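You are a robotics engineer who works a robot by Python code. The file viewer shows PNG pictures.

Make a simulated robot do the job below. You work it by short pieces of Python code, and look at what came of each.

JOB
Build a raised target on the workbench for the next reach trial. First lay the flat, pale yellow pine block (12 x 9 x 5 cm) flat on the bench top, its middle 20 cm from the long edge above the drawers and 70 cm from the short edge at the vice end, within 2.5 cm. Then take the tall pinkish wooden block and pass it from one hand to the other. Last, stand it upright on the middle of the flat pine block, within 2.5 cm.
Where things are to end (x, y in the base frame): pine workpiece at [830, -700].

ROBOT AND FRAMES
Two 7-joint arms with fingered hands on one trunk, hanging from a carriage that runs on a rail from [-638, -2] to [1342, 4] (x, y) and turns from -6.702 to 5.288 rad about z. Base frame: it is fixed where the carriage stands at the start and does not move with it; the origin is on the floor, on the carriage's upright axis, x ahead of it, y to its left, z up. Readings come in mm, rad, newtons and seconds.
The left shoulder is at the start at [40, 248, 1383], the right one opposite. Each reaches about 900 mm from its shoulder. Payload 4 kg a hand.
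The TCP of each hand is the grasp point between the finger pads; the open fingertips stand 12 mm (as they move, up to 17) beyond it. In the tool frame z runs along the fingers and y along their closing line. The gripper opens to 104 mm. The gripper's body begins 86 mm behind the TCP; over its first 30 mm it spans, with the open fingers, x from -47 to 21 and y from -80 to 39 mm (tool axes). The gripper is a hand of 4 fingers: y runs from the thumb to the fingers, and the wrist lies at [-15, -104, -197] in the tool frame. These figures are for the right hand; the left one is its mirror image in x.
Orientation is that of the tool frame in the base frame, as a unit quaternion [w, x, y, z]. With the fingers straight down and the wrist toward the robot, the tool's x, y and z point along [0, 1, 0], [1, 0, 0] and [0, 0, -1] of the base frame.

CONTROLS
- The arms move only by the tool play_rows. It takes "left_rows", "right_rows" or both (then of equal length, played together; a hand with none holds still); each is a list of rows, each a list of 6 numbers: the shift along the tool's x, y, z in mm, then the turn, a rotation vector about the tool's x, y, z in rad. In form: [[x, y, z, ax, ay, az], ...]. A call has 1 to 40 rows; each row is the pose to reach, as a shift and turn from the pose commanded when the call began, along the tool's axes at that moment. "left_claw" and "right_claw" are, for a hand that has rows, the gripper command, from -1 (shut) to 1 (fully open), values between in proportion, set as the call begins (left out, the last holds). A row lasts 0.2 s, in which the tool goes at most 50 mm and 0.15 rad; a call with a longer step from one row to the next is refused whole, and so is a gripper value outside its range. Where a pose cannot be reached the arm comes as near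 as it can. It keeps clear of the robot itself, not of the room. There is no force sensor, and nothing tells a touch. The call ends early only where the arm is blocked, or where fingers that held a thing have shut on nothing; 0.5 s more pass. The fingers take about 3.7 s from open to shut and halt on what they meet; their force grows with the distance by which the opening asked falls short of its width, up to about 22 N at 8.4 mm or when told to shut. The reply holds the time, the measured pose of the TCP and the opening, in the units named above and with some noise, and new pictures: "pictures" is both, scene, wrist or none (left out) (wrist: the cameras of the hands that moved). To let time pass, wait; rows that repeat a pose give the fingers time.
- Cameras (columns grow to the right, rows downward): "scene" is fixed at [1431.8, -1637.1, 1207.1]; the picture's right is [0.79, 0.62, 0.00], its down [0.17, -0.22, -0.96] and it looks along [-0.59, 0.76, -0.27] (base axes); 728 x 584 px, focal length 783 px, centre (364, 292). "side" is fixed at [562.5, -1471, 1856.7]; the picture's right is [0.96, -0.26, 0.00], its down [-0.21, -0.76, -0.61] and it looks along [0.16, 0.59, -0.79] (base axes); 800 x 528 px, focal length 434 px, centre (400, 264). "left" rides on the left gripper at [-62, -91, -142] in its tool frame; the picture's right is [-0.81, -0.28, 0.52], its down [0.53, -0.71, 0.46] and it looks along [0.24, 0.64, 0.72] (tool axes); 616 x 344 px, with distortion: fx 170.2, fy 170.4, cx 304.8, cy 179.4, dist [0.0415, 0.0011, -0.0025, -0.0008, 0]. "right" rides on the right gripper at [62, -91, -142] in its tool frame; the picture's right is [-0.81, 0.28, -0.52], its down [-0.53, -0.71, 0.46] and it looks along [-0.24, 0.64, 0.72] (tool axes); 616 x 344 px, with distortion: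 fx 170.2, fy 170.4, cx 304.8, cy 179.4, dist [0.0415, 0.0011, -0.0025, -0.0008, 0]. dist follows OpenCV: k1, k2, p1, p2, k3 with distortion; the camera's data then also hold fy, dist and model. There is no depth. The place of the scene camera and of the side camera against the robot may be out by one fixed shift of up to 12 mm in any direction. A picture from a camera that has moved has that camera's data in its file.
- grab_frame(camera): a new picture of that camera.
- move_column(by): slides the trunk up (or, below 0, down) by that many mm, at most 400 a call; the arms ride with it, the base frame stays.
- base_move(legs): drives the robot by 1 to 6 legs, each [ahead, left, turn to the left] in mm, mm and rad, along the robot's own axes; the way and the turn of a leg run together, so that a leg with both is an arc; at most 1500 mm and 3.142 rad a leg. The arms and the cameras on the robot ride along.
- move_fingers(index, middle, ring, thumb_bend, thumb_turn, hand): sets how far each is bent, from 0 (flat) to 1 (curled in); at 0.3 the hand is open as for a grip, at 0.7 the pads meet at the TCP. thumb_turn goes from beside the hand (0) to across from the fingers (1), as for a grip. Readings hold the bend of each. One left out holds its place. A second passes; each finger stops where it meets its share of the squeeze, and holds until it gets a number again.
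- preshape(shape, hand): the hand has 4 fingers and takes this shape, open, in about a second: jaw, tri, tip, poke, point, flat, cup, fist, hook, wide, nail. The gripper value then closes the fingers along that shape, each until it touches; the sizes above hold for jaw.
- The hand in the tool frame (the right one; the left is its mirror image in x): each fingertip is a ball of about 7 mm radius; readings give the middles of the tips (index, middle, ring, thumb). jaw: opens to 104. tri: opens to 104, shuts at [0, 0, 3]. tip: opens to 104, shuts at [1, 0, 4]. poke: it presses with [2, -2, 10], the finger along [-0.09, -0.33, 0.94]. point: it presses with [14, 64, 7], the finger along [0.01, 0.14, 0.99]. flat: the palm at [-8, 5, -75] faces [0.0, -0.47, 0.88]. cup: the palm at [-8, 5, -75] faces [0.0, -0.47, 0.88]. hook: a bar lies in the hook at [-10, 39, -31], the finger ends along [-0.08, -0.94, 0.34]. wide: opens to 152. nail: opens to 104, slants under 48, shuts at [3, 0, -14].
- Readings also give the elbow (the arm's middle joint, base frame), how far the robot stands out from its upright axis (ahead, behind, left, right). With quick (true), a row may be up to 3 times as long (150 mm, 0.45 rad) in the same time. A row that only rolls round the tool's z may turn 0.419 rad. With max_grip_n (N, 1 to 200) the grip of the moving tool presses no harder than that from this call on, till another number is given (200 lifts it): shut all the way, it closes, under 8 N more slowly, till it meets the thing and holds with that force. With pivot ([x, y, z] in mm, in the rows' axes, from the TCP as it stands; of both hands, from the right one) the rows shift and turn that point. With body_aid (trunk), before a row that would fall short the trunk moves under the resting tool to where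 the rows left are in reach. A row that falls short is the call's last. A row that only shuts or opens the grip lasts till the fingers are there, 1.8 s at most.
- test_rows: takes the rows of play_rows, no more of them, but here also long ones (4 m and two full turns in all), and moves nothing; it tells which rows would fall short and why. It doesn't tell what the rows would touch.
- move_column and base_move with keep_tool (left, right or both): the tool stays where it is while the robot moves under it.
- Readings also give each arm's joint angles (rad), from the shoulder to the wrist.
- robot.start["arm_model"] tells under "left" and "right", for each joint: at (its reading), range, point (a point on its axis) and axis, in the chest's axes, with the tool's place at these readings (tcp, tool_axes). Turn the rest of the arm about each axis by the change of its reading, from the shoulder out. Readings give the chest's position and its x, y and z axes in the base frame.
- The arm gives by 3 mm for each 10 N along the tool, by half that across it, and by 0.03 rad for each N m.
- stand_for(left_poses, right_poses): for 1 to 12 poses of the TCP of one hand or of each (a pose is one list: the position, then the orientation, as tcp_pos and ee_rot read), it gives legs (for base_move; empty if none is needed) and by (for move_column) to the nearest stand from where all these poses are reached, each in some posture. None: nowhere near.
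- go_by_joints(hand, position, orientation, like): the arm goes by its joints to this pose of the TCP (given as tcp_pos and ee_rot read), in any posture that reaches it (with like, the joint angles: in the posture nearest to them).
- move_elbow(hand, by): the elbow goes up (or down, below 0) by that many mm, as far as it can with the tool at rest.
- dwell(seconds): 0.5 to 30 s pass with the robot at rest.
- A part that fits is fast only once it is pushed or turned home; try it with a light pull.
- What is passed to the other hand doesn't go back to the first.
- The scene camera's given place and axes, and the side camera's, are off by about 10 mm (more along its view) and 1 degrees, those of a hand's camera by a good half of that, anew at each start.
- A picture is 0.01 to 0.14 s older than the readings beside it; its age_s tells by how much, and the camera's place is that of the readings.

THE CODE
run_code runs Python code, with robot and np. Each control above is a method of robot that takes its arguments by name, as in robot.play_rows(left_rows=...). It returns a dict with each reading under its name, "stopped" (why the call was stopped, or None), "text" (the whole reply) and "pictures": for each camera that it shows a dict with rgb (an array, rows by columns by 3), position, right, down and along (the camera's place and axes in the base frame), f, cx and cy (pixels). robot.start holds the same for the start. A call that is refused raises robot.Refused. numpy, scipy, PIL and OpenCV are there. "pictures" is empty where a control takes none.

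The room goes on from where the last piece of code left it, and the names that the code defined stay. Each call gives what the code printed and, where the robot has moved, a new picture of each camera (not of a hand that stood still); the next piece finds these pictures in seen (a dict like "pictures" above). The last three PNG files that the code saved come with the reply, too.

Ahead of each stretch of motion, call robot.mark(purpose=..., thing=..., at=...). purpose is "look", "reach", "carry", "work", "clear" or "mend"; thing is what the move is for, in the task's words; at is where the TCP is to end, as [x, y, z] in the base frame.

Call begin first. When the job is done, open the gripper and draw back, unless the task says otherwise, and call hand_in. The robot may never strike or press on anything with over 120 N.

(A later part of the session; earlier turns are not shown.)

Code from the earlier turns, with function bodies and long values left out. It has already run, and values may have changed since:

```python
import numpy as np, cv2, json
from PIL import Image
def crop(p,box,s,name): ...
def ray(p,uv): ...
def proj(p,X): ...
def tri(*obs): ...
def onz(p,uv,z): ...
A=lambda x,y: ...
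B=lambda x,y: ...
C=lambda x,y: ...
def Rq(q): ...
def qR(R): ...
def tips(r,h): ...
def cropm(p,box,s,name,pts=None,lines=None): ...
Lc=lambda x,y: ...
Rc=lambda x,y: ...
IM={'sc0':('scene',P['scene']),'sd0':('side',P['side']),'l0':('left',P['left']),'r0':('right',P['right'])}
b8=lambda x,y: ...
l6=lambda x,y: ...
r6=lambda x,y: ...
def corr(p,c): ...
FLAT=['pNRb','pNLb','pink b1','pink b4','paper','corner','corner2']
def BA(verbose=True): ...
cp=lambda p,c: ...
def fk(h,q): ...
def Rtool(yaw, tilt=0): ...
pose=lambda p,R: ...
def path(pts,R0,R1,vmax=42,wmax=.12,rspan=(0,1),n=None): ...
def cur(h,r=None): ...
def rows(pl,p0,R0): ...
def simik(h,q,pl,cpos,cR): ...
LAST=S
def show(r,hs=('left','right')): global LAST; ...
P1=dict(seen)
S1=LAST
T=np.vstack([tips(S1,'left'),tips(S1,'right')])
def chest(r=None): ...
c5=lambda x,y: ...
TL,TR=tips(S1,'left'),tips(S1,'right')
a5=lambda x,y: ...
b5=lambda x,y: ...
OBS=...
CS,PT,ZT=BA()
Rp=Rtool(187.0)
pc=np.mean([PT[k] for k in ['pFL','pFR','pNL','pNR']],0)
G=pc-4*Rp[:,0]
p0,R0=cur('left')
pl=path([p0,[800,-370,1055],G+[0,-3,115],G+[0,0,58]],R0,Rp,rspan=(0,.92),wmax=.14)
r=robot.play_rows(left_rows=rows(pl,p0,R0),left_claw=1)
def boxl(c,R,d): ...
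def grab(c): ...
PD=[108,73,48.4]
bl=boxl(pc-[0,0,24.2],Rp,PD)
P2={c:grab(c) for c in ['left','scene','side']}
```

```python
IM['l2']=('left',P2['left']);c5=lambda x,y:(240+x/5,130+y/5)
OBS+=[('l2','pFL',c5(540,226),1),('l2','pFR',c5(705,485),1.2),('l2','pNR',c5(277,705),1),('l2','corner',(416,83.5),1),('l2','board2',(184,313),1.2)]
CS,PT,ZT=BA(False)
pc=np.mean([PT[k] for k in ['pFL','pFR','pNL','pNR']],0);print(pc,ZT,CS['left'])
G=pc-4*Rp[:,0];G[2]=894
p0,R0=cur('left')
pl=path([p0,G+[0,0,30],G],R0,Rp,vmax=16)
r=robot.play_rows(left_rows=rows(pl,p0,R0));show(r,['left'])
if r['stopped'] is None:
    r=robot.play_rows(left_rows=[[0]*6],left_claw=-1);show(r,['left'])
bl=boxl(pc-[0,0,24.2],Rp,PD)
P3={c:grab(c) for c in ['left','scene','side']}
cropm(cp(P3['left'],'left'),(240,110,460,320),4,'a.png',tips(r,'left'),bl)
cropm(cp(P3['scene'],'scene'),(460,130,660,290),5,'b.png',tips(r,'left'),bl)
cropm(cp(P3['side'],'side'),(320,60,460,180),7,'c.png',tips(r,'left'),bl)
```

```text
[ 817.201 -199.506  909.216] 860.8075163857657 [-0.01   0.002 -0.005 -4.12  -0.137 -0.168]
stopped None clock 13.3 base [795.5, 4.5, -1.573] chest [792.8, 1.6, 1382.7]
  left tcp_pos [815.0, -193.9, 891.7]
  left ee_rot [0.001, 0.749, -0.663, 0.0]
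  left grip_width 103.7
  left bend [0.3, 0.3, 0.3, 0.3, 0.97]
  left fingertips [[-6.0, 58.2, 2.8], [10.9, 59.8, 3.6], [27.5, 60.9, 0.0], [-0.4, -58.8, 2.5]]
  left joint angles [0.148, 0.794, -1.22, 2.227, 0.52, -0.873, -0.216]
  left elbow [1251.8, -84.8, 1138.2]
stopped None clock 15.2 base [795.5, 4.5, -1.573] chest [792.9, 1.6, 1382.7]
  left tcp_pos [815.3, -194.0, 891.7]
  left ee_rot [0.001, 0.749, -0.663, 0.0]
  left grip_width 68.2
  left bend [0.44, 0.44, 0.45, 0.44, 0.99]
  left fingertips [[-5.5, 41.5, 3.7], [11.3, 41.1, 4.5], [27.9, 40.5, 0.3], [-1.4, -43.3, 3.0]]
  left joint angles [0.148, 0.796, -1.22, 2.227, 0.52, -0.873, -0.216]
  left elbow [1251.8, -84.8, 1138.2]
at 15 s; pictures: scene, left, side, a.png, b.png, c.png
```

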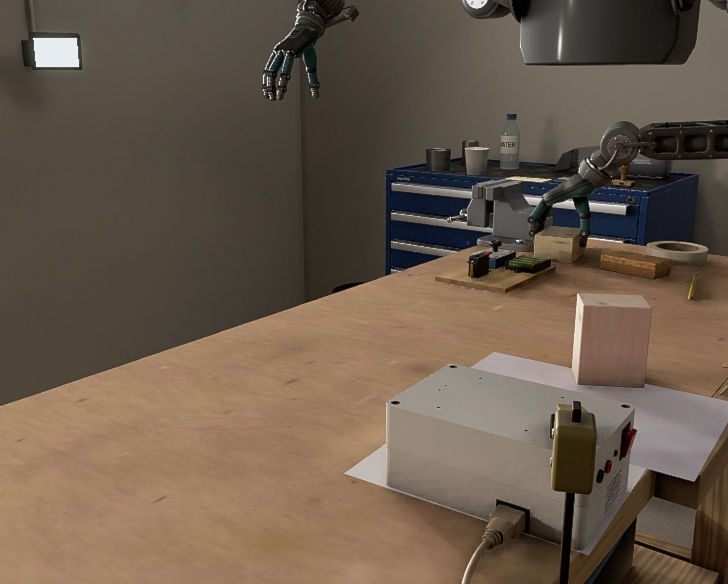

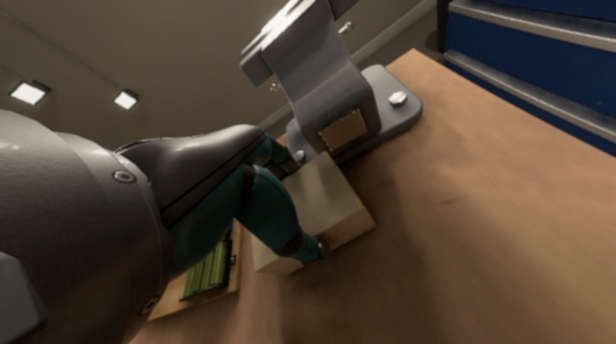

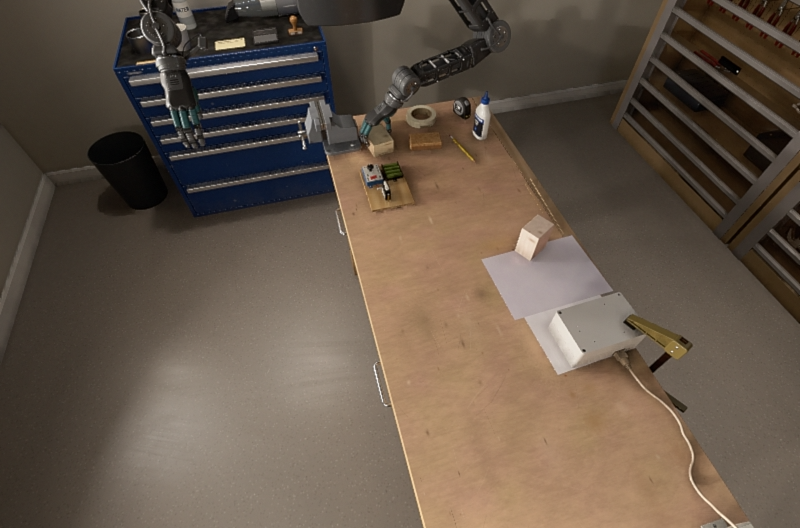

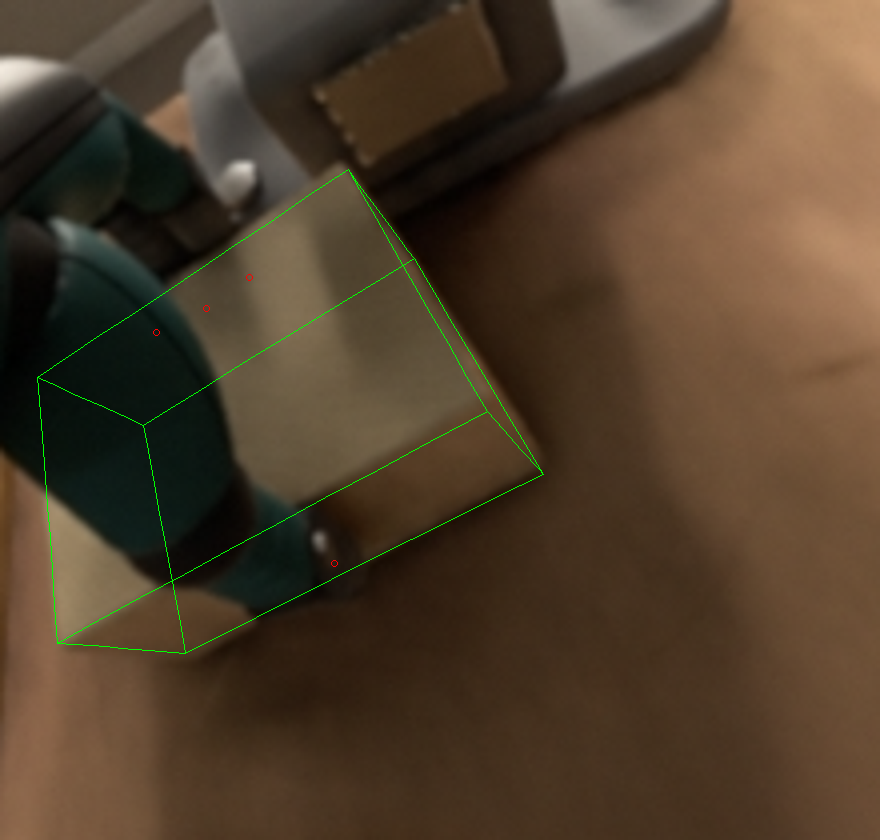

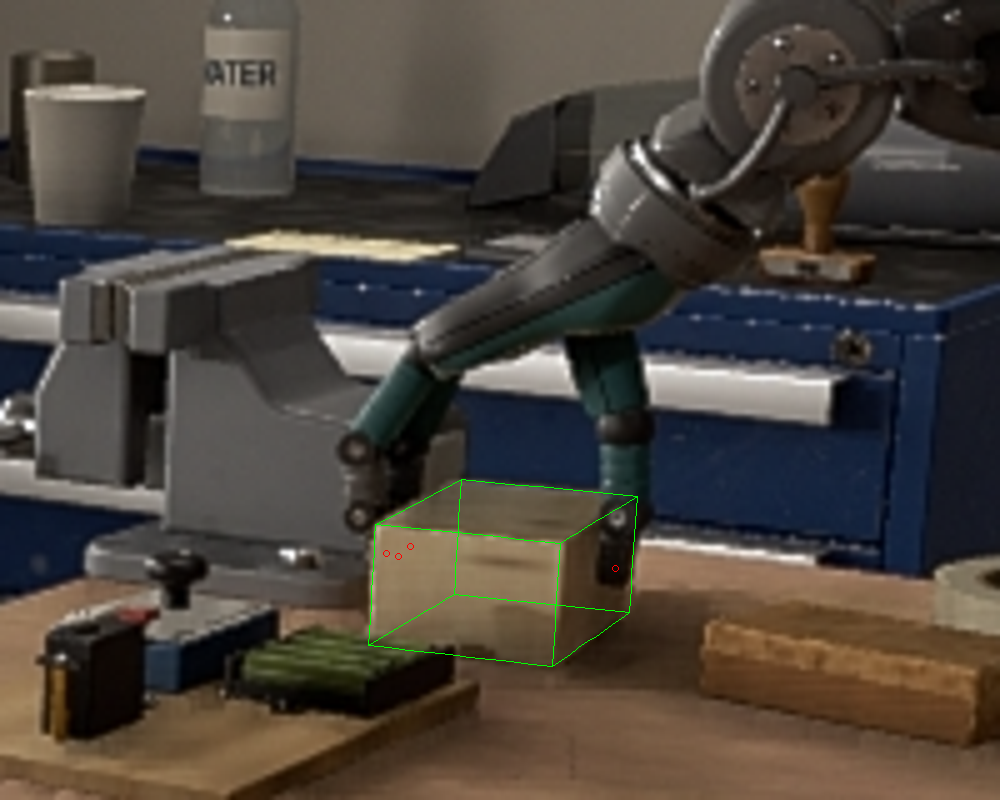

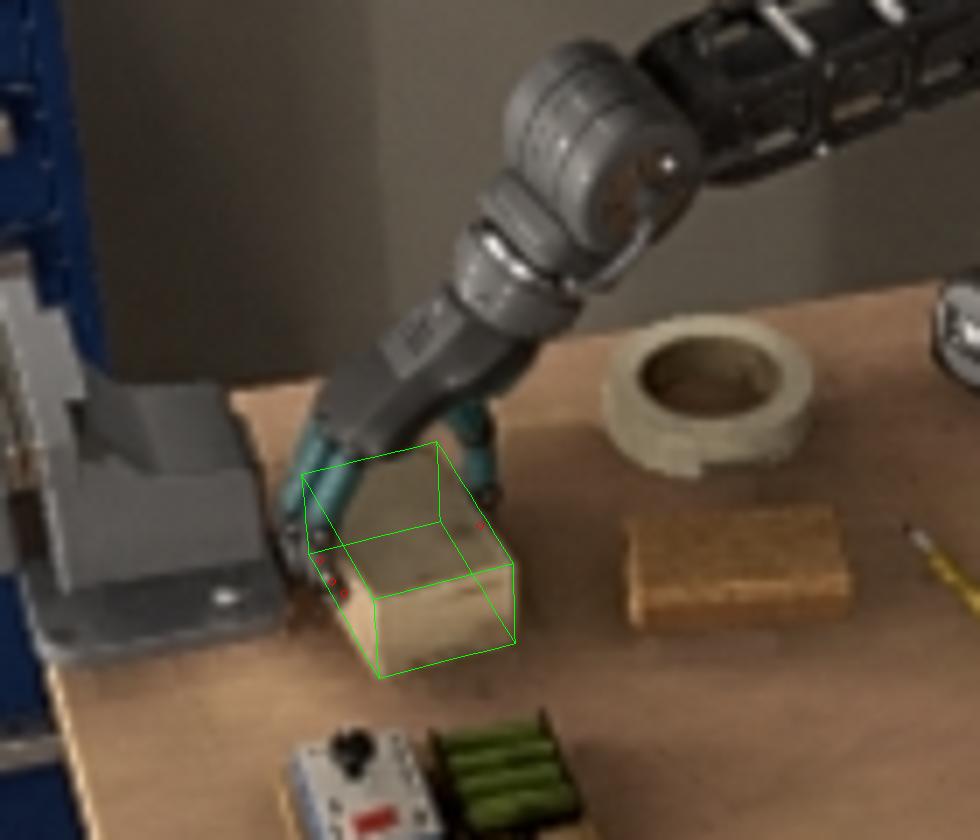

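```python
CMD={'left':(np.array([815.1,-194.3,892.1]),cur('left')[1]),'right':cur('right')}
def play(left=None,right=None,**kw):
    a={}
    if left is not None:a['left_rows']=rows(left,*CMD['left'])
    if right is not None:a['right_rows']=rows(right,*CMD['right'])
    r=robot.play_rows(**a,**kw)
    for h,pl in (('left',left),('right',right)):
        if pl is not None: CMD[h]=pl[-1] if r['stopped'] is None else cur(h,r)
    show(r,[h for h,pl in (('left',left),('right',right)) if pl is not None])
    extra=[l for l in r['text'].split('\n') if not l.startswith(('left_','right_','clock','trunk','robot x','stands','chest'))]
    if extra: print(extra)
    return r
def test(left=None,right=None):
    a={}
    if left is not None:a['left_rows']=rows(left,*CMD['left'])
    if right is not None:a['right_rows']=rows(right,*CMD['right'])
    t=robot.test_rows(**a)['text'];print(t);return t.startswith('every row is in reach')
p0,R0=CMD['left'];off=R0.T@(pc-[0,0,24.2]-p0);print(off)
Rt=Rtool(-90);TG=np.array([832,-700,ZT+24.2])-Rt@off;print(TG)
pl=path([p0,p0+[0,0,70],p0+[3,-70,125],[825,-520,1017],TG+[0,0,122]],R0,Rt,rspan=(.12,1),wmax=.13,vmax=42)
for o,w in list(zip(simik('left',LAST['left_joint angles'],pl,*chest()),pl))[::2]: print(w[0].round(),o[0],o[1].round())
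if test(left=pl):
    robot.mark(purpose='carry',thing='flat pale yellow pine block',at=TG.tolist())
    r=play(left=pl)
    p,R=cur('left');bl=boxl(p+R@off,R,PD)
    P4={c:grab(c) for c in ['left','scene','side']}
    cropm(cp(P4['left'],'left'),(240,110,460,320),4,'a.png',tips(r,'left'),bl)
    cropm(cp(P4['scene'],'scene'),(330,110,530,270),5,'b.png',tips(r,'left'),bl)
    cropm(cp(P4['side'],'side'),(350,140,490,260),7,'c.png',tips(r,'left'),bl)
```

```text
[ 5.413 -1.464  7.089]
[ 826.587 -701.464  892.097]
[ 815. -194.  898.] [ 0.151  0.798 -1.216  2.245  0.523 -0.887 -0.21 ] [1253.  -87. 1140.]
[ 815. -199.  930.] [ 0.179  0.812 -1.192  2.325  0.552 -0.96  -0.182] [1257.  -94. 1145.]
[ 816. -231.  976.] [ 0.262  0.805 -1.115  2.389  0.651 -1.068 -0.127] [1256. -115. 1150.]
[ 819. -295. 1000.] [ 0.337  0.753 -1.011  2.334  0.7   -1.133 -0.018] [1244. -139. 1148.]
[ 821. -364. 1010.] [ 0.391  0.671 -0.935  2.223  0.661 -1.182  0.116] [1223. -159. 1141.]
[ 822. -433. 1014.] [ 0.446  0.564 -0.882  2.08   0.564 -1.235  0.267] [1194. -180. 1132.]
[ 824. -502. 1015.] [ 0.515  0.44  -0.845  1.901  0.443 -1.283  0.415] [1158. -206. 1129.]
[ 825. -571. 1016.] [ 0.606  0.309 -0.817  1.674  0.328 -1.304  0.542] [1118. -236. 1135.]
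[ 826. -638. 1015.] [ 0.722  0.178 -0.793  1.394  0.243 -1.278  0.634] [1077. -269. 1154.]
[ 826. -683. 1014.] [ 0.822  0.085 -0.777  1.158  0.209 -1.22   0.67 ] [1047. -292. 1177.]
[ 827. -701. 1014.] [ 0.871  0.043 -0.771  1.041  0.202 -1.183  0.677] [1033. -302. 1190.]
every row is in reach
left fingertips at the last pose, as now bent (base frame): [[821.0, -743.0, 1010.0], [838.0, -743.0, 1010.0], [855.0, -743.0, 1014.0], [826.0, -659.0, 1012.0]]
stopped stopped in row 20 (left hand): the held thing left the tool; the commanded pose is now the measured one clock 19.5 base [795.5, 4.5, -1.573] chest [793.0, 1.7, 1382.2]
  left tcp_pos [827.4, -685.1, 1015.4]
  left ee_rot [0.0, 1.0, -0.014, -0.001]
  left grip_width 24.9
  left bend [0.62, 0.57, 0.53, 0.63, 1.0]
  left fingertips [[-5.9, 17.7, 4.0], [10.5, 24.2, 4.8], [29.0, 28.7, -0.8], [-0.5, -16.2, 2.8]]
  left joint angles [0.829, 0.084, -0.775, 1.147, 0.215, -1.218, 0.665]
  left elbow [1047.4, -291.7, 1177.3]
["left joints allow a turn about the tool's z of: [1.396, -1.047]", 'stopped in row 20 (left hand): the held thing left the tool; the commanded pose is now the measured one']
at 20 s; pictures: scene, left, side, a.png, b.png, c.png
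```

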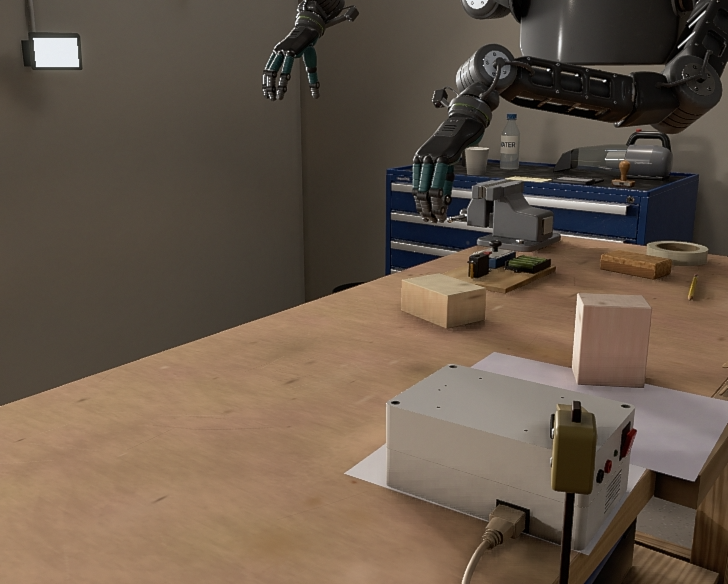

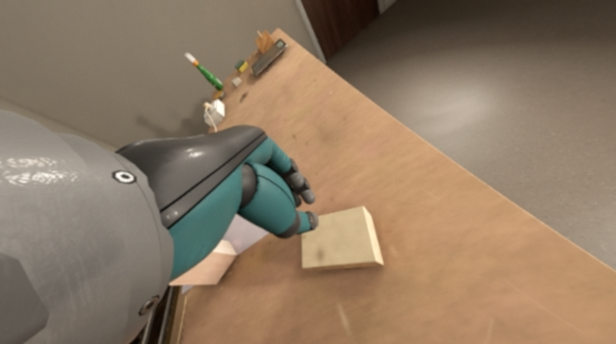

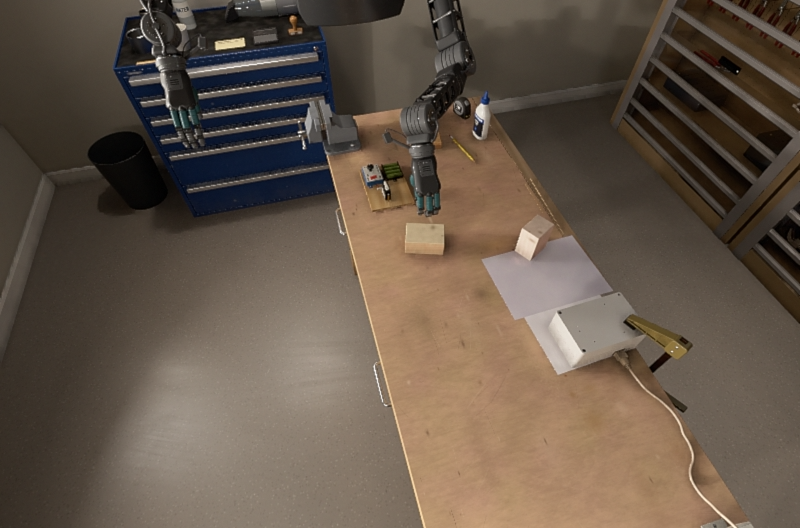

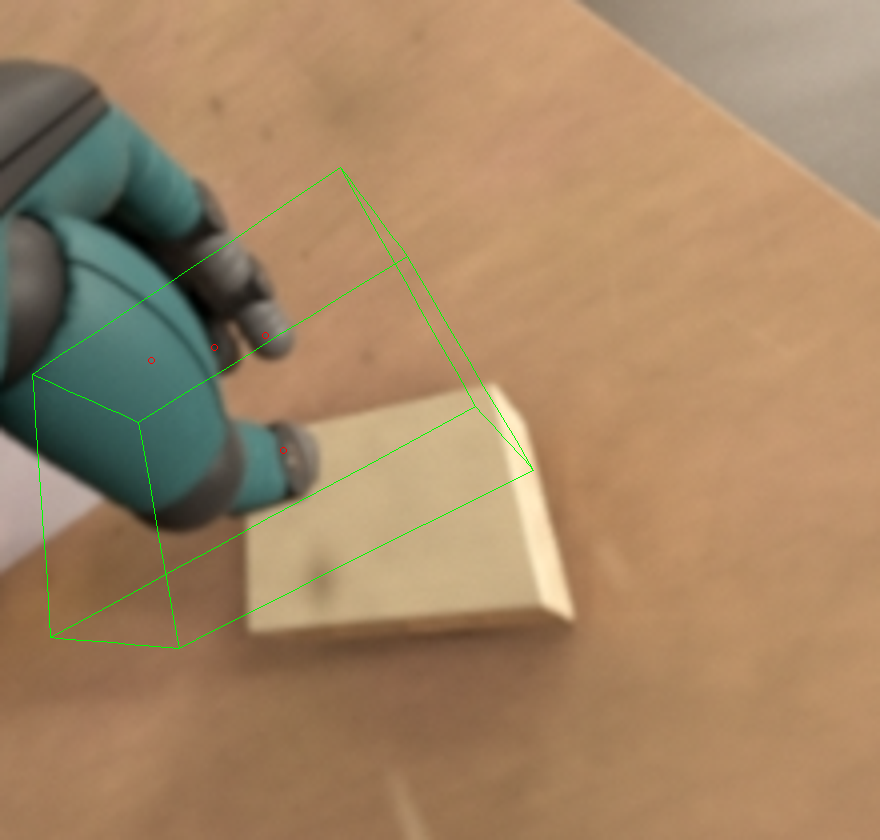

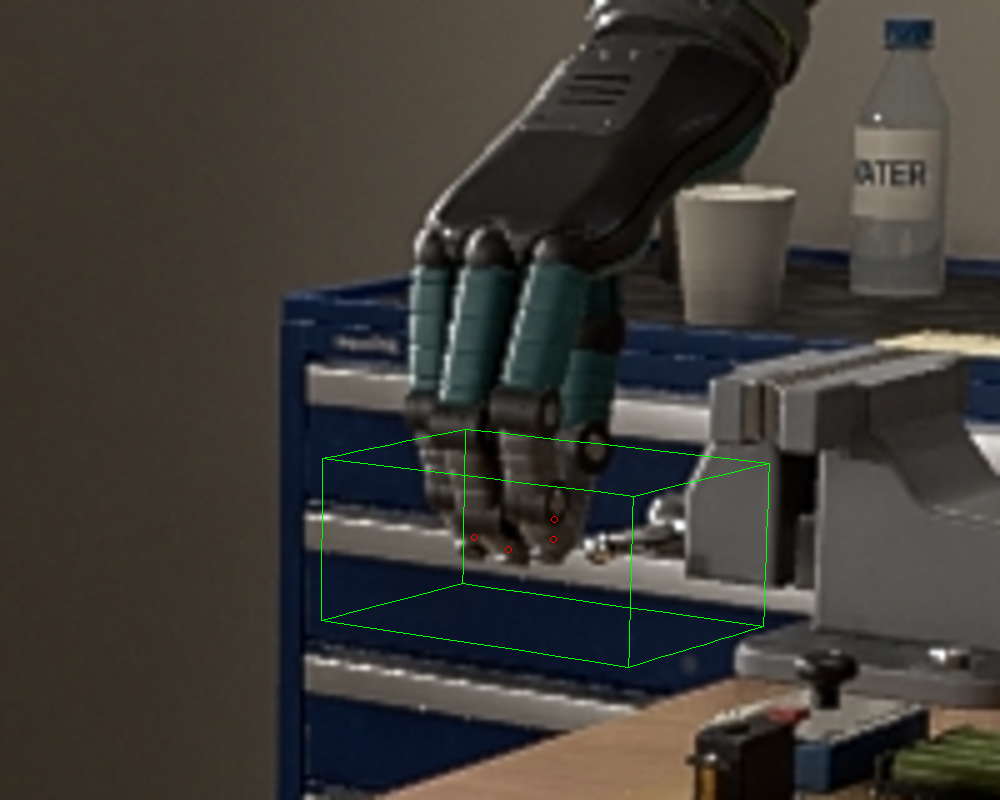

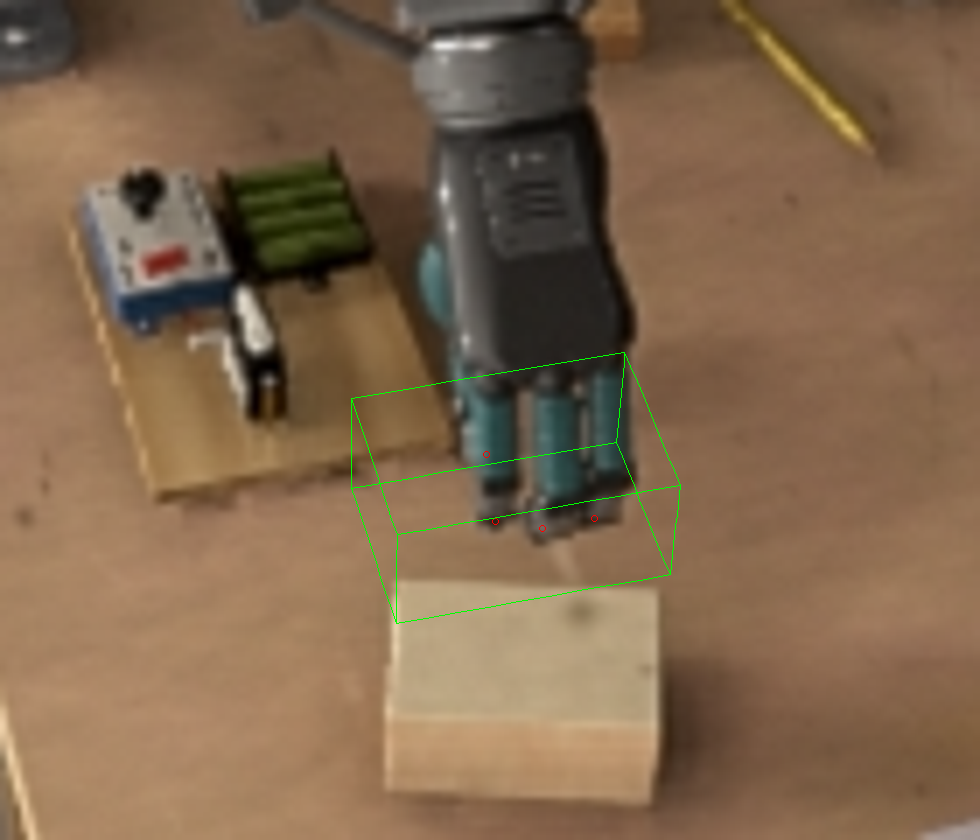

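```python
crop(P4['scene'],(385,240,565,340),7,'a.png')
c7=lambda x,y:(350+x/7,140+y/7); c4=lambda x,y:(240+x/4,110+y/4)
sd=cp(P4['side'],'side');l4=cp(P4['left'],'left')
q=np.array([onz(sd,c7(*uv),909.2) for uv in [(394,580),(657,587),(660,720),(387,712)]]);print(q,q.mean(0))
print([onz(l4,c4(*uv),909.2).round(1) for uv in [(541,604),(250,632),(484,384)]])
d=np.abs(P4['side']['rgb'].astype(int)-P1['side']['rgb'].astype(int)).max(2)
d2=np.abs(P4['scene']['rgb'].astype(int)-P1['scene']['rgb'].astype(int)).max(2)
Image.fromarray(np.clip(d*3,0,255).astype(np.uint8)).save('b.png');Image.fromarray(np.clip(d2*3,0,255).astype(np.uint8)).save('c.png')
r=robot.grab_frame(camera='left');print(r['text'])
```

```text
[[ 801.6   -630.612  909.2  ]
 [ 905.888 -662.846  909.2  ]
 [ 884.4   -731.552  909.2  ]
 [ 779.929 -699.05   909.2  ]] [ 842.954 -681.015  909.2  ]
[array([ 804.2, -632.8,  909.2]), array([ 905.9, -665.8,  909.2]), array([ 782.6, -704.3,  909.2])]
taken
at 20 s; pictures: a.png, b.png, c.png
```

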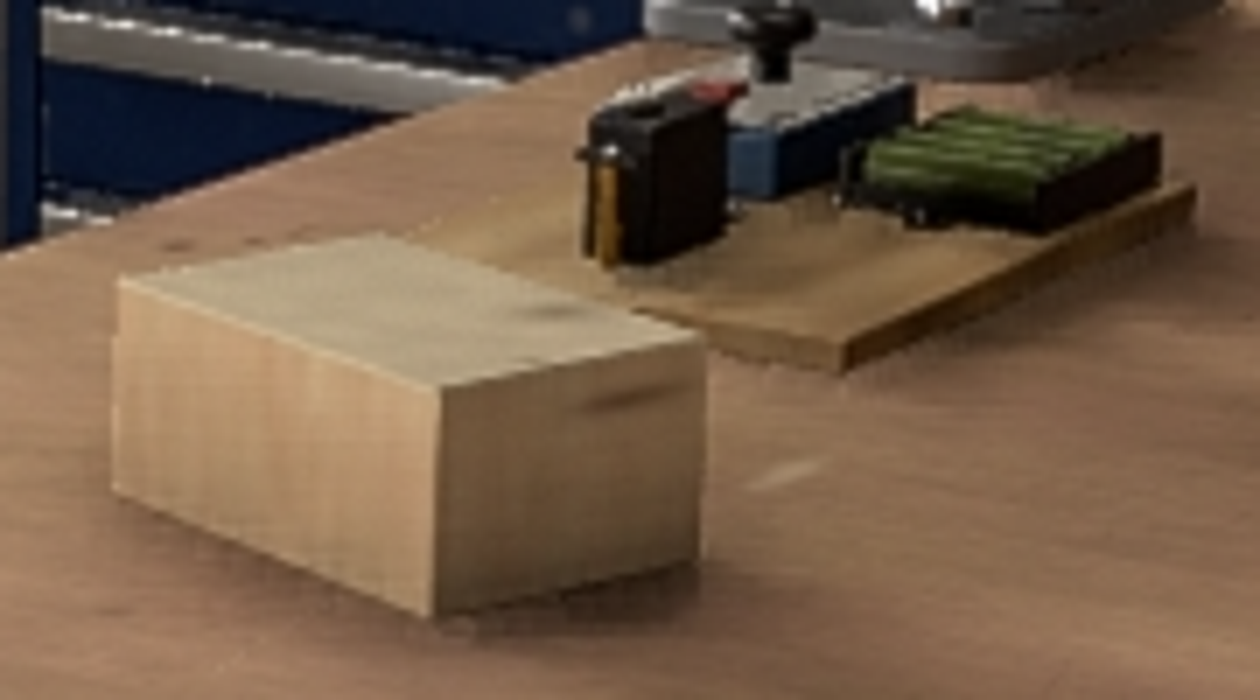

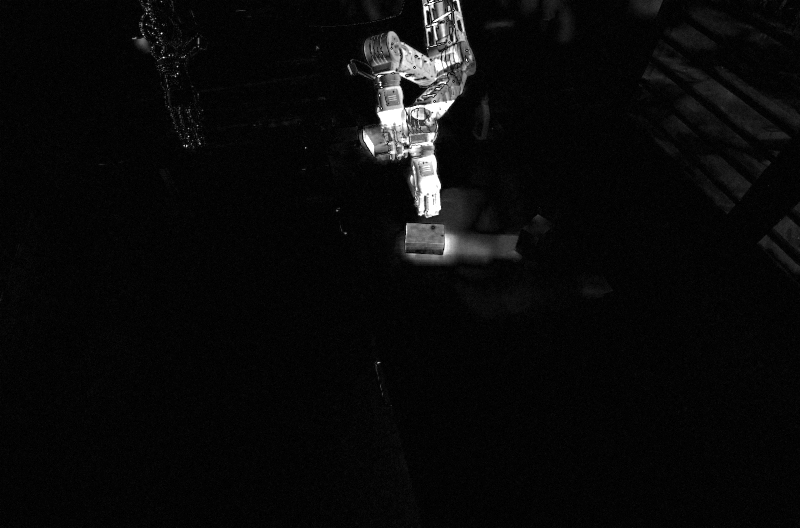

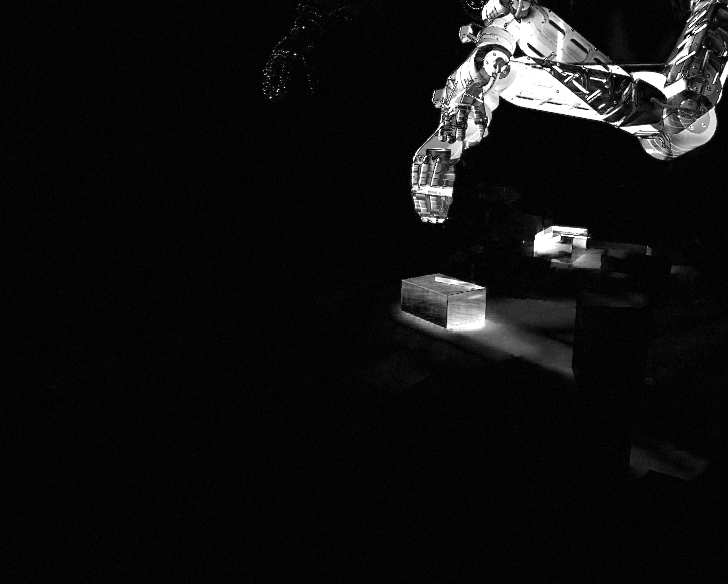

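```python
sc=cp(P4['scene'],'scene');a7=lambda x,y:(385+x/7,240+y/7)
IM['l4']=('left',P4['left'])
for n,a,b,c in [('q1',(375,234),(394,580),(541,604)),('q2',(708,333),(657,587),(250,632)),('q3',(442,391),(660,720),None),('q4',(120,279),(387,712),(484,384))]:
    OBS+=[('sc0',n,a7(*a),.6),('sd0',n,c7(*b),.6)]
    if c:OBS.append(('l4',n,c4(*c),1))
OBS+=[('sc0','q3b',a7(434,617),.6),('sd0','q3b',c7(651,803),.6),('sc0','q4b',a7(112,490),.6),('sd0','q4b',c7(387,790),.6)];FLAT+=['q3b','q4b']
CS,PT,ZT=BA(False)
q=np.array([PT[k] for k in ['q1','q2','q3','q4']]);print(q,ZT);pc=q.mean(0)
v=(q[1]-q[0]+q[2]-q[3])/2;yaw=np.degrees(np.arctan2(v[1],v[0]));print(pc,yaw,np.linalg.norm(v),np.linalg.norm(q[0]-q[3]+q[1]-q[2])/2)
Rp=Rtool(-90+yaw);G=pc-1*Rp[:,0]+.8*Rp[:,1];G[2]=883
robot.mark(purpose='mend',thing='flat pale yellow pine block',at=G.tolist())
p0,R0=CMD['left']
pl=path([p0,G+[0,0,100]],R0,Rp,n=12)
r=play(left=pl,left_claw=1)
```

```text
[[ 803.076 -632.475  910.156]
 [ 905.774 -665.058  910.711]
 [ 883.825 -734.489  910.304]
 [ 781.598 -702.588  911.183]] 861.5654688027674
[ 843.568 -683.653  910.588] -17.467206341833148 107.41558421134437 73.07347540610351
stopped None clock 22.9 base [795.5, 4.5, -1.573] chest [792.9, 1.5, 1382.2]
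  left tcp_pos [841.1, -684.5, 982.8]
  left ee_rot [-0.002, 0.988, -0.152, 0.0]
  left grip_width 97.6
  left bend [0.31, 0.3, 0.3, 0.34, 0.97]
  left fingertips [[-6.0, 57.3, 3.0], [10.6, 58.6, 3.8], [28.0, 58.9, 0.0], [-0.6, -60.5, 2.0]]
  left joint angles [0.803, 0.152, -0.775, 1.114, 0.422, -1.051, 0.33]
  left elbow [1068.6, -281.9, 1175.1]
["left joints allow a turn about the tool's z of: [1.047, -1.222]"]
at 23 s; pictures: scene, left, side
```

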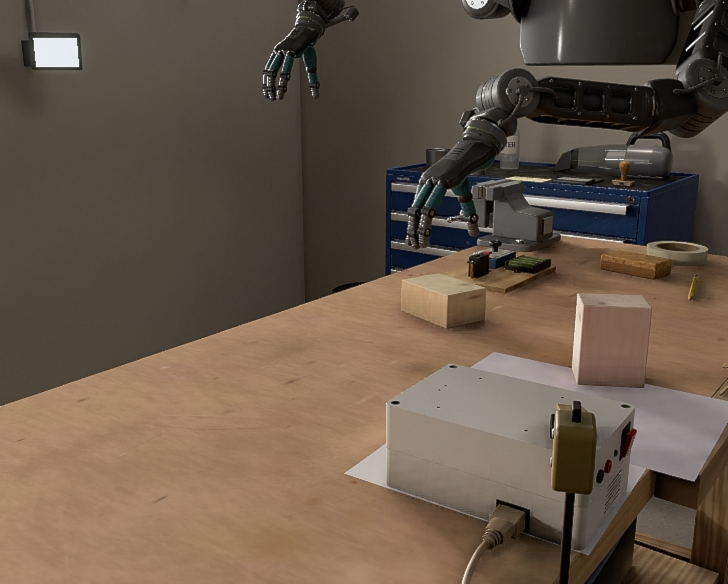

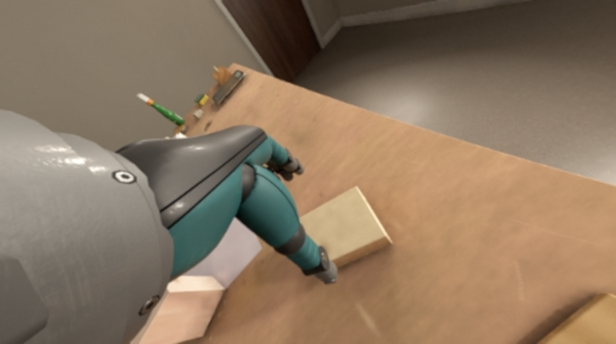

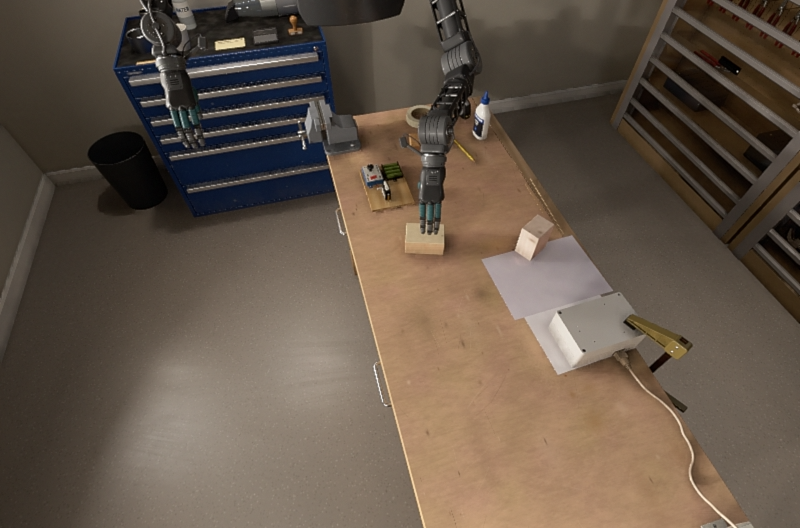

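```python
P5=dict(seen)
kq=np.array([PT['pink t%d'%i] for i in (1,2,3,4)]);kc=kq.mean(0);v=(kq[1]-kq[0]+kq[2]-kq[3])/2;kyaw=np.degrees(np.arctan2(v[1],v[0]))
KD=[np.linalg.norm(v),np.linalg.norm(kq[3]-kq[0]+kq[2]-kq[1])/2,kc[2]-ZT];print(kc,kyaw,KD)
Rk=Rtool(-90+kyaw)
cropm(cp(P5['left'],'left'),(100,160,420,344),4,'a.png',None,boxl(pc-[0,0,24.5],Rp,[107.5,73,49])+boxl(kc-[0,0,KD[2]/2],Rk,KD))
def segd(a,b,p):
    t=np.clip((p-a)@(b-a)/((b-a)@(b-a)),0,1);return np.linalg.norm(a+t*(b-a)-p)
GL=PT['glue']
for dz in (-50,-70,-100):
    c,cR=chest();c=c+[0,0,dz];sh=c+cR@[40,248.3,0]
    p0,R0=CMD['left'];p0=p0+[0,0,dz];Rg=Rtool(-90+kyaw,15);K=kc-[0,0,20]
    pl=path([p0,G+[0,0,-.1]],R0,R0)+path([G,TG],R0,Rt)+path([TG,TG+[0,0,130],K+[0,0,110],K],Rt,Rg)+path([K,K+[0,0,70],[900,-720,1010]],Rg,Rtool(-90,15))
    out=simik('left',LAST['left_joint angles'],pl,c,cR)
    print(dz,'min q4',min(o[0][3] for o in out),'min dist',min(min(segd(sh,o[1],GL),segd(o[1],o[2],GL)) for o in out),'err',max(o[3] for o in out))
    print([o[1].round().tolist() for o in out[::4]])
```

```text
[1136.366 -779.995  957.7  ] 30.018258977865784 [np.float64(74.3235625111849), np.float64(53.61678433579351), np.float64(96.13461133132557)]
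-50 min q4 0.6597667165684823 min dist 135.07805804425556 err 8.464561055340735e-05
[[1064.0, -284.0, 1118.0], [1025.0, -291.0, 1126.0], [1042.0, -295.0, 1131.0], [1109.0, -296.0, 1144.0], [1134.0, -303.0, 1166.0], [1136.0, -300.0, 1162.0], [1116.0, -290.0, 1138.0]]
-70 min q4 0.7298414367814471 min dist 123.64872739776793 err 9.579559518348647e-05
[[1067.0, -285.0, 1100.0], [1031.0, -292.0, 1108.0], [1046.0, -298.0, 1115.0], [1111.0, -299.0, 1129.0], [1138.0, -303.0, 1148.0], [1140.0, -300.0, 1145.0], [1117.0, -293.0, 1123.0]]
-100 min q4 0.8110353954237437 min dist 109.33476039415851 err 9.039726379539741e-05
[[1070.0, -287.0, 1072.0], [1038.0, -296.0, 1082.0], [1049.0, -303.0, 1092.0], [1113.0, -305.0, 1108.0], [1143.0, -304.0, 1123.0], [1144.0, -302.0, 1120.0], [1119.0, -299.0, 1101.0]]
at 23 s; pictures: a.png
```

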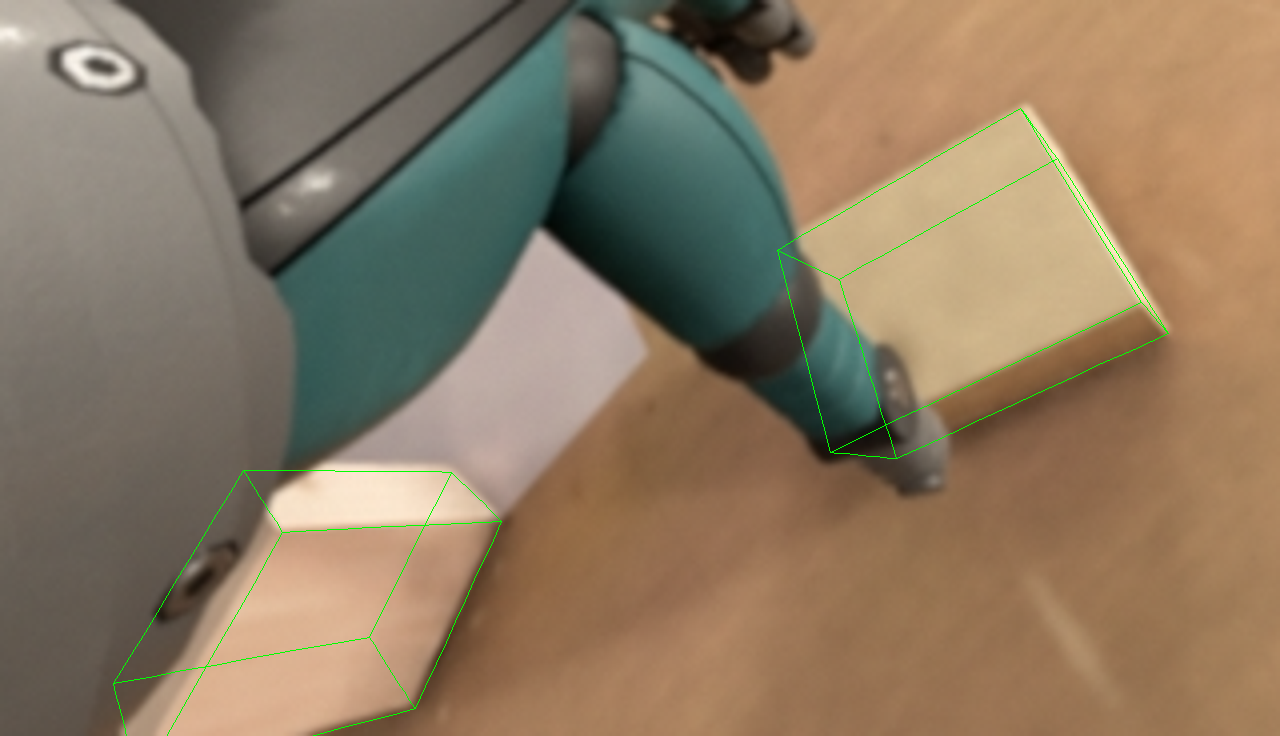

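```python
z0=LAST['chest position'][2]
r=robot.move_column(by=-60);show(r)
dz=r['chest position'][2]-z0;print(dz)
CMD['left']=(np.array([842.0,-684.3,CMD['left'][0][2]-60]),CMD['left'][1]);CMD['right']=cur('right')
assert r['stopped'] is None and np.linalg.norm(cur('left')[0]-CMD['left'][0])<5
p0,R0=CMD['left']
r=play(left=path([p0,G],R0,Rp,vmax=15))
if r['stopped'] is None:
    r=play(left=[CMD['left']],left_claw=-1)
P6={c:grab(c) for c in ['left','scene','side']};S6=LAST
PD=[107.5,73,49];bl=boxl(pc-[0,0,24.5],Rp,PD)
cropm(cp(P6['left'],'left'),(240,110,460,320),4,'a.png',tips(r,'left'),bl)
cropm(cp(P6['scene'],'scene'),(370,200,530,340),6,'b.png',tips(r,'left'),bl)
```

```text
stopped None clock 26.4 base [795.5, 4.5, -1.573] chest [792.9, 3.1, 1322.2]
  left tcp_pos [843.1, -683.9, 925.0]
  left ee_rot [-0.002, 0.988, -0.151, 0.0]
  left grip_width 97.6
  left bend [0.31, 0.3, 0.3, 0.34, 0.97]
  left fingertips [[-6.0, 57.3, 3.0], [10.6, 58.6, 3.8], [28.0, 58.9, 0.0], [-0.6, -60.5, 2.0]]
  left joint angles [0.805, 0.155, -0.777, 1.119, 0.424, -1.052, 0.332]
  left elbow [1069.0, -285.8, 1116.2]
  right tcp_pos [311.8, -412.0, 1113.8]
  right ee_rot [0.0, 1.0, 0.0, -0.001]
  right grip_width 103.7
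  right bend [0.3, 0.3, 0.3, 0.3, 0.97]
  right fingertips [[6.5, 58.4, 3.1], [-11.3, 58.7, 3.9], [-28.0, 58.6, 0.2], [-0.3, -59.4, 1.6]]
  right joint angles [-0.079, 2.538, -0.632, 2.18, 0.71, 0.075, 1.588]
  right elbow [348.1, -82.7, 1575.5]
-60.0
stopped None clock 27.7 base [795.5, 4.5, -1.573] chest [793.0, 3.1, 1322.2]
  left tcp_pos [844.0, -683.1, 882.6]
  left ee_rot [-0.002, 0.988, -0.151, 0.0]
  left grip_width 97.6
  left bend [0.31, 0.3, 0.3, 0.34, 0.97]
  left fingertips [[-6.0, 57.3, 3.0], [10.6, 58.6, 3.8], [28.0, 58.9, 0.0], [-0.6, -60.5, 2.0]]
  left joint angles [0.778, 0.127, -0.785, 1.018, 0.405, -0.951, 0.318]
  left elbow [1060.3, -282.0, 1106.0]
["left joints allow a turn about the tool's z of: [0.873, -1.222]"]
stopped None clock 29.9 base [795.5, 4.5, -1.573] chest [793.1, 3.3, 1322.2]
  left tcp_pos [844.0, -682.7, 882.7]
  left ee_rot [-0.003, 0.988, -0.152, 0.002]
  left grip_width 73.1
  left bend [0.4, 0.42, 0.42, 0.46, 0.99]
  left fingertips [[-5.7, 45.1, 6.1], [11.2, 43.2, 3.7], [28.4, 43.7, -0.2], [-0.4, -41.1, 2.4]]
  left joint angles [0.78, 0.127, -0.785, 1.016, 0.408, -0.953, 0.314]
  left elbow [1060.3, -282.0, 1106.0]
["left joints allow a turn about the tool's z of: [0.873, -1.222]"]
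at 30 s; pictures: scene, right, left, side, a.png, b.png
```

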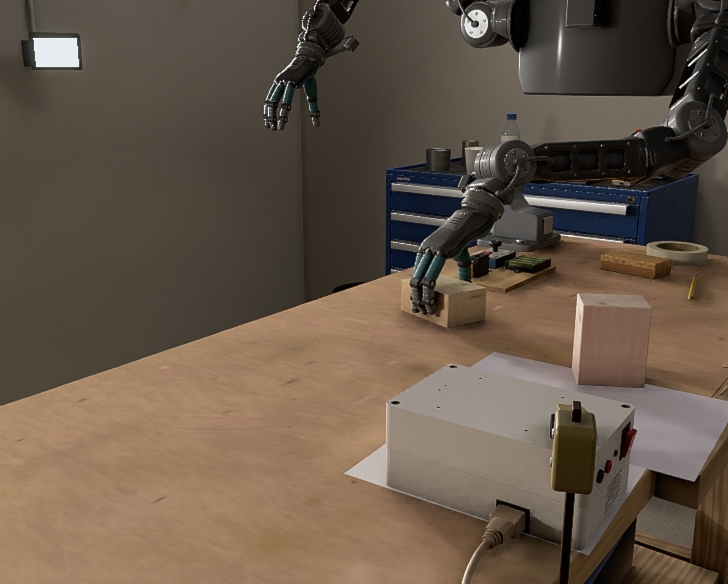

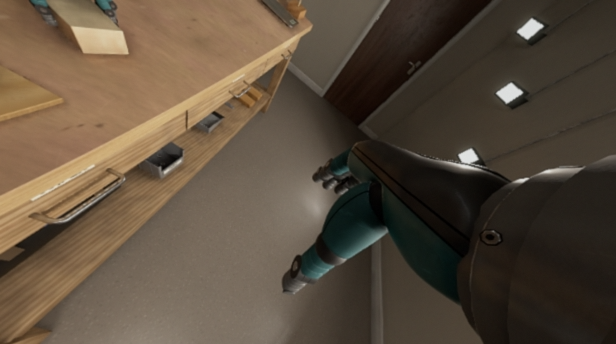

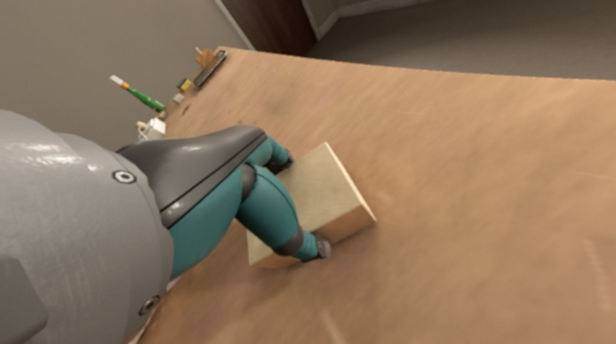

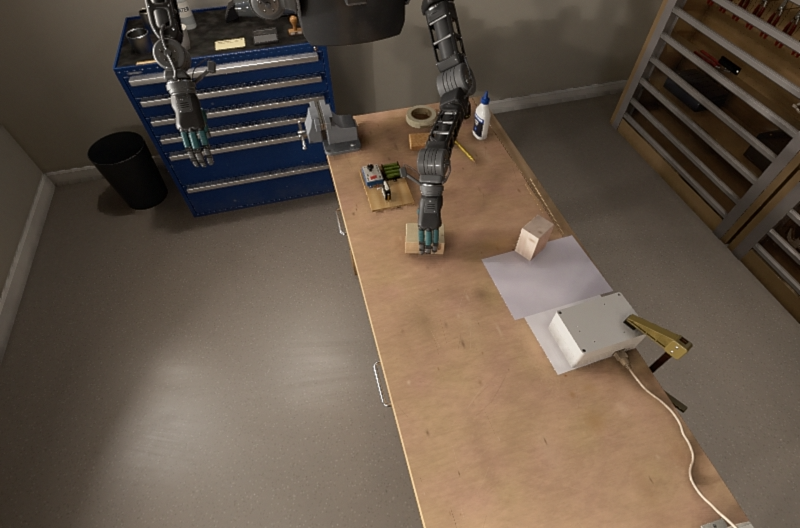

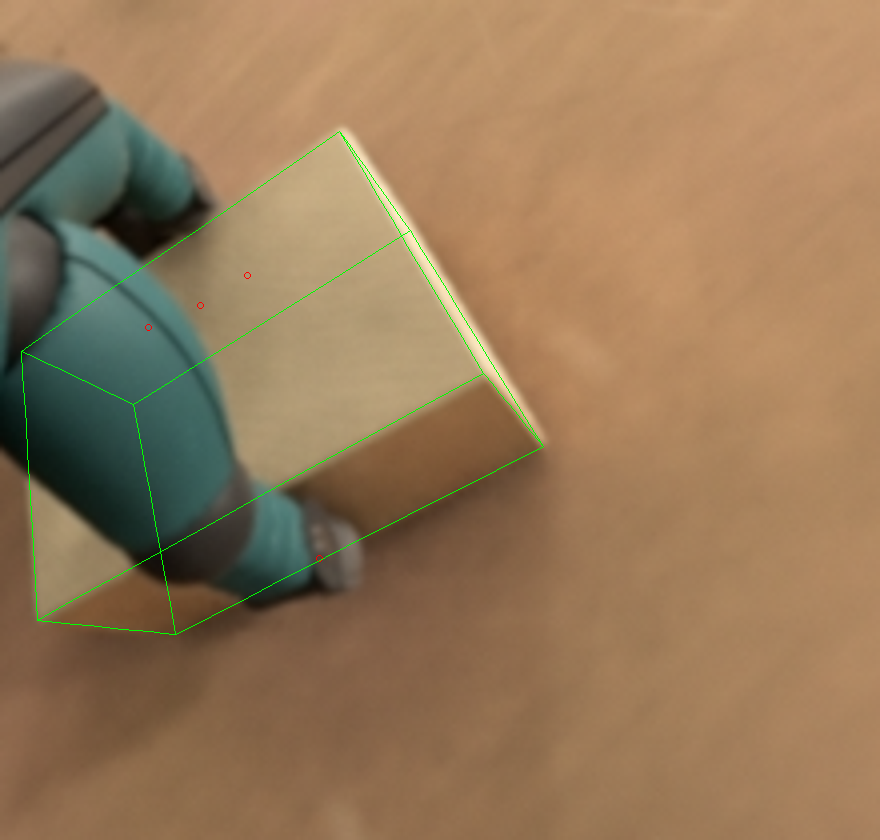

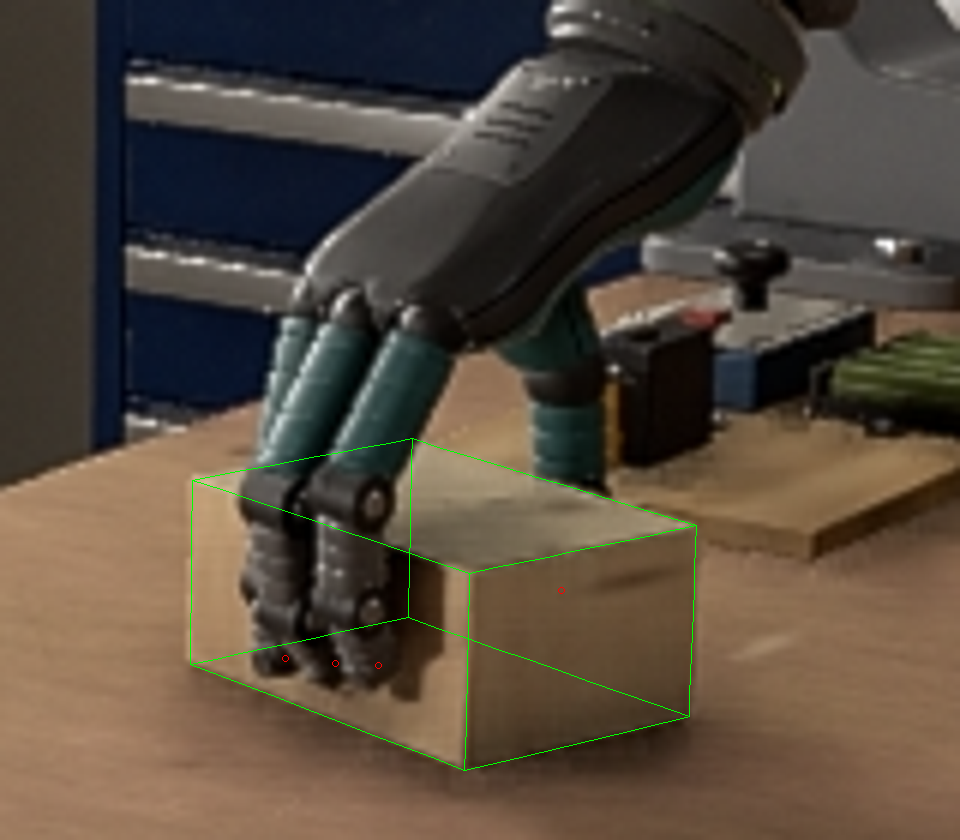

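```python
p0,R0=CMD['left'];pm,Rm=cur('left');off=Rm.T@(pc-[0,0,24.5]-pm);print(off)
TG=np.array([831,-700,0])-Rt@off-(pm-p0);TG[2]=p0[2];print(TG)
robot.mark(purpose='carry',thing='flat pale yellow pine block',at=TG.tolist())
pl=path([p0,p0+[0,0,12],TG+[0,0,12],TG+[0,0,9]],R0,Rt,rspan=(.2,1),vmax=8,wmax=.08);print(len(pl))
r=play(left=pl)
P7={c:grab(c) for c in ['left','scene','side']}
p,R=cur('left');bl=boxl(p+R@off,R,PD)
cropm(cp(P7['left'],'left'),(240,110,460,320),4,'a.png',tips(r,'left'),bl)
cropm(cp(P7['scene'],'scene'),(350,200,510,340),6,'b.png',tips(r,'left'),bl)
cropm(cp(P7['side'],'side'),(370,180,490,280),8,'c.png',tips(r,'left'),bl)
```

```text
[-0.115  1.016 -3.396]
[ 829.489 -700.399  883.   ]
8
stopped None clock 31.8 base [795.5, 4.5, -1.573] chest [792.9, 3.4, 1322.2]
  left tcp_pos [831.3, -698.8, 891.4]
  left ee_rot [-0.003, 1.0, 0.0, 0.001]
  left grip_width 72.5
  left bend [0.39, 0.42, 0.42, 0.46, 0.99]
  left fingertips [[-5.8, 45.8, 6.0], [10.8, 43.9, 4.6], [26.7, 44.6, -0.4], [-0.4, -41.1, 2.4]]
  left joint angles [0.829, 0.007, -0.773, 0.897, 0.157, -1.037, 0.682]
  left elbow [1021.7, -292.7, 1118.5]
["left joints allow a turn about the tool's z of: [1.047, -0.698]"]
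at 32 s; pictures: scene, left, side, a.png, b.png, c.png
```

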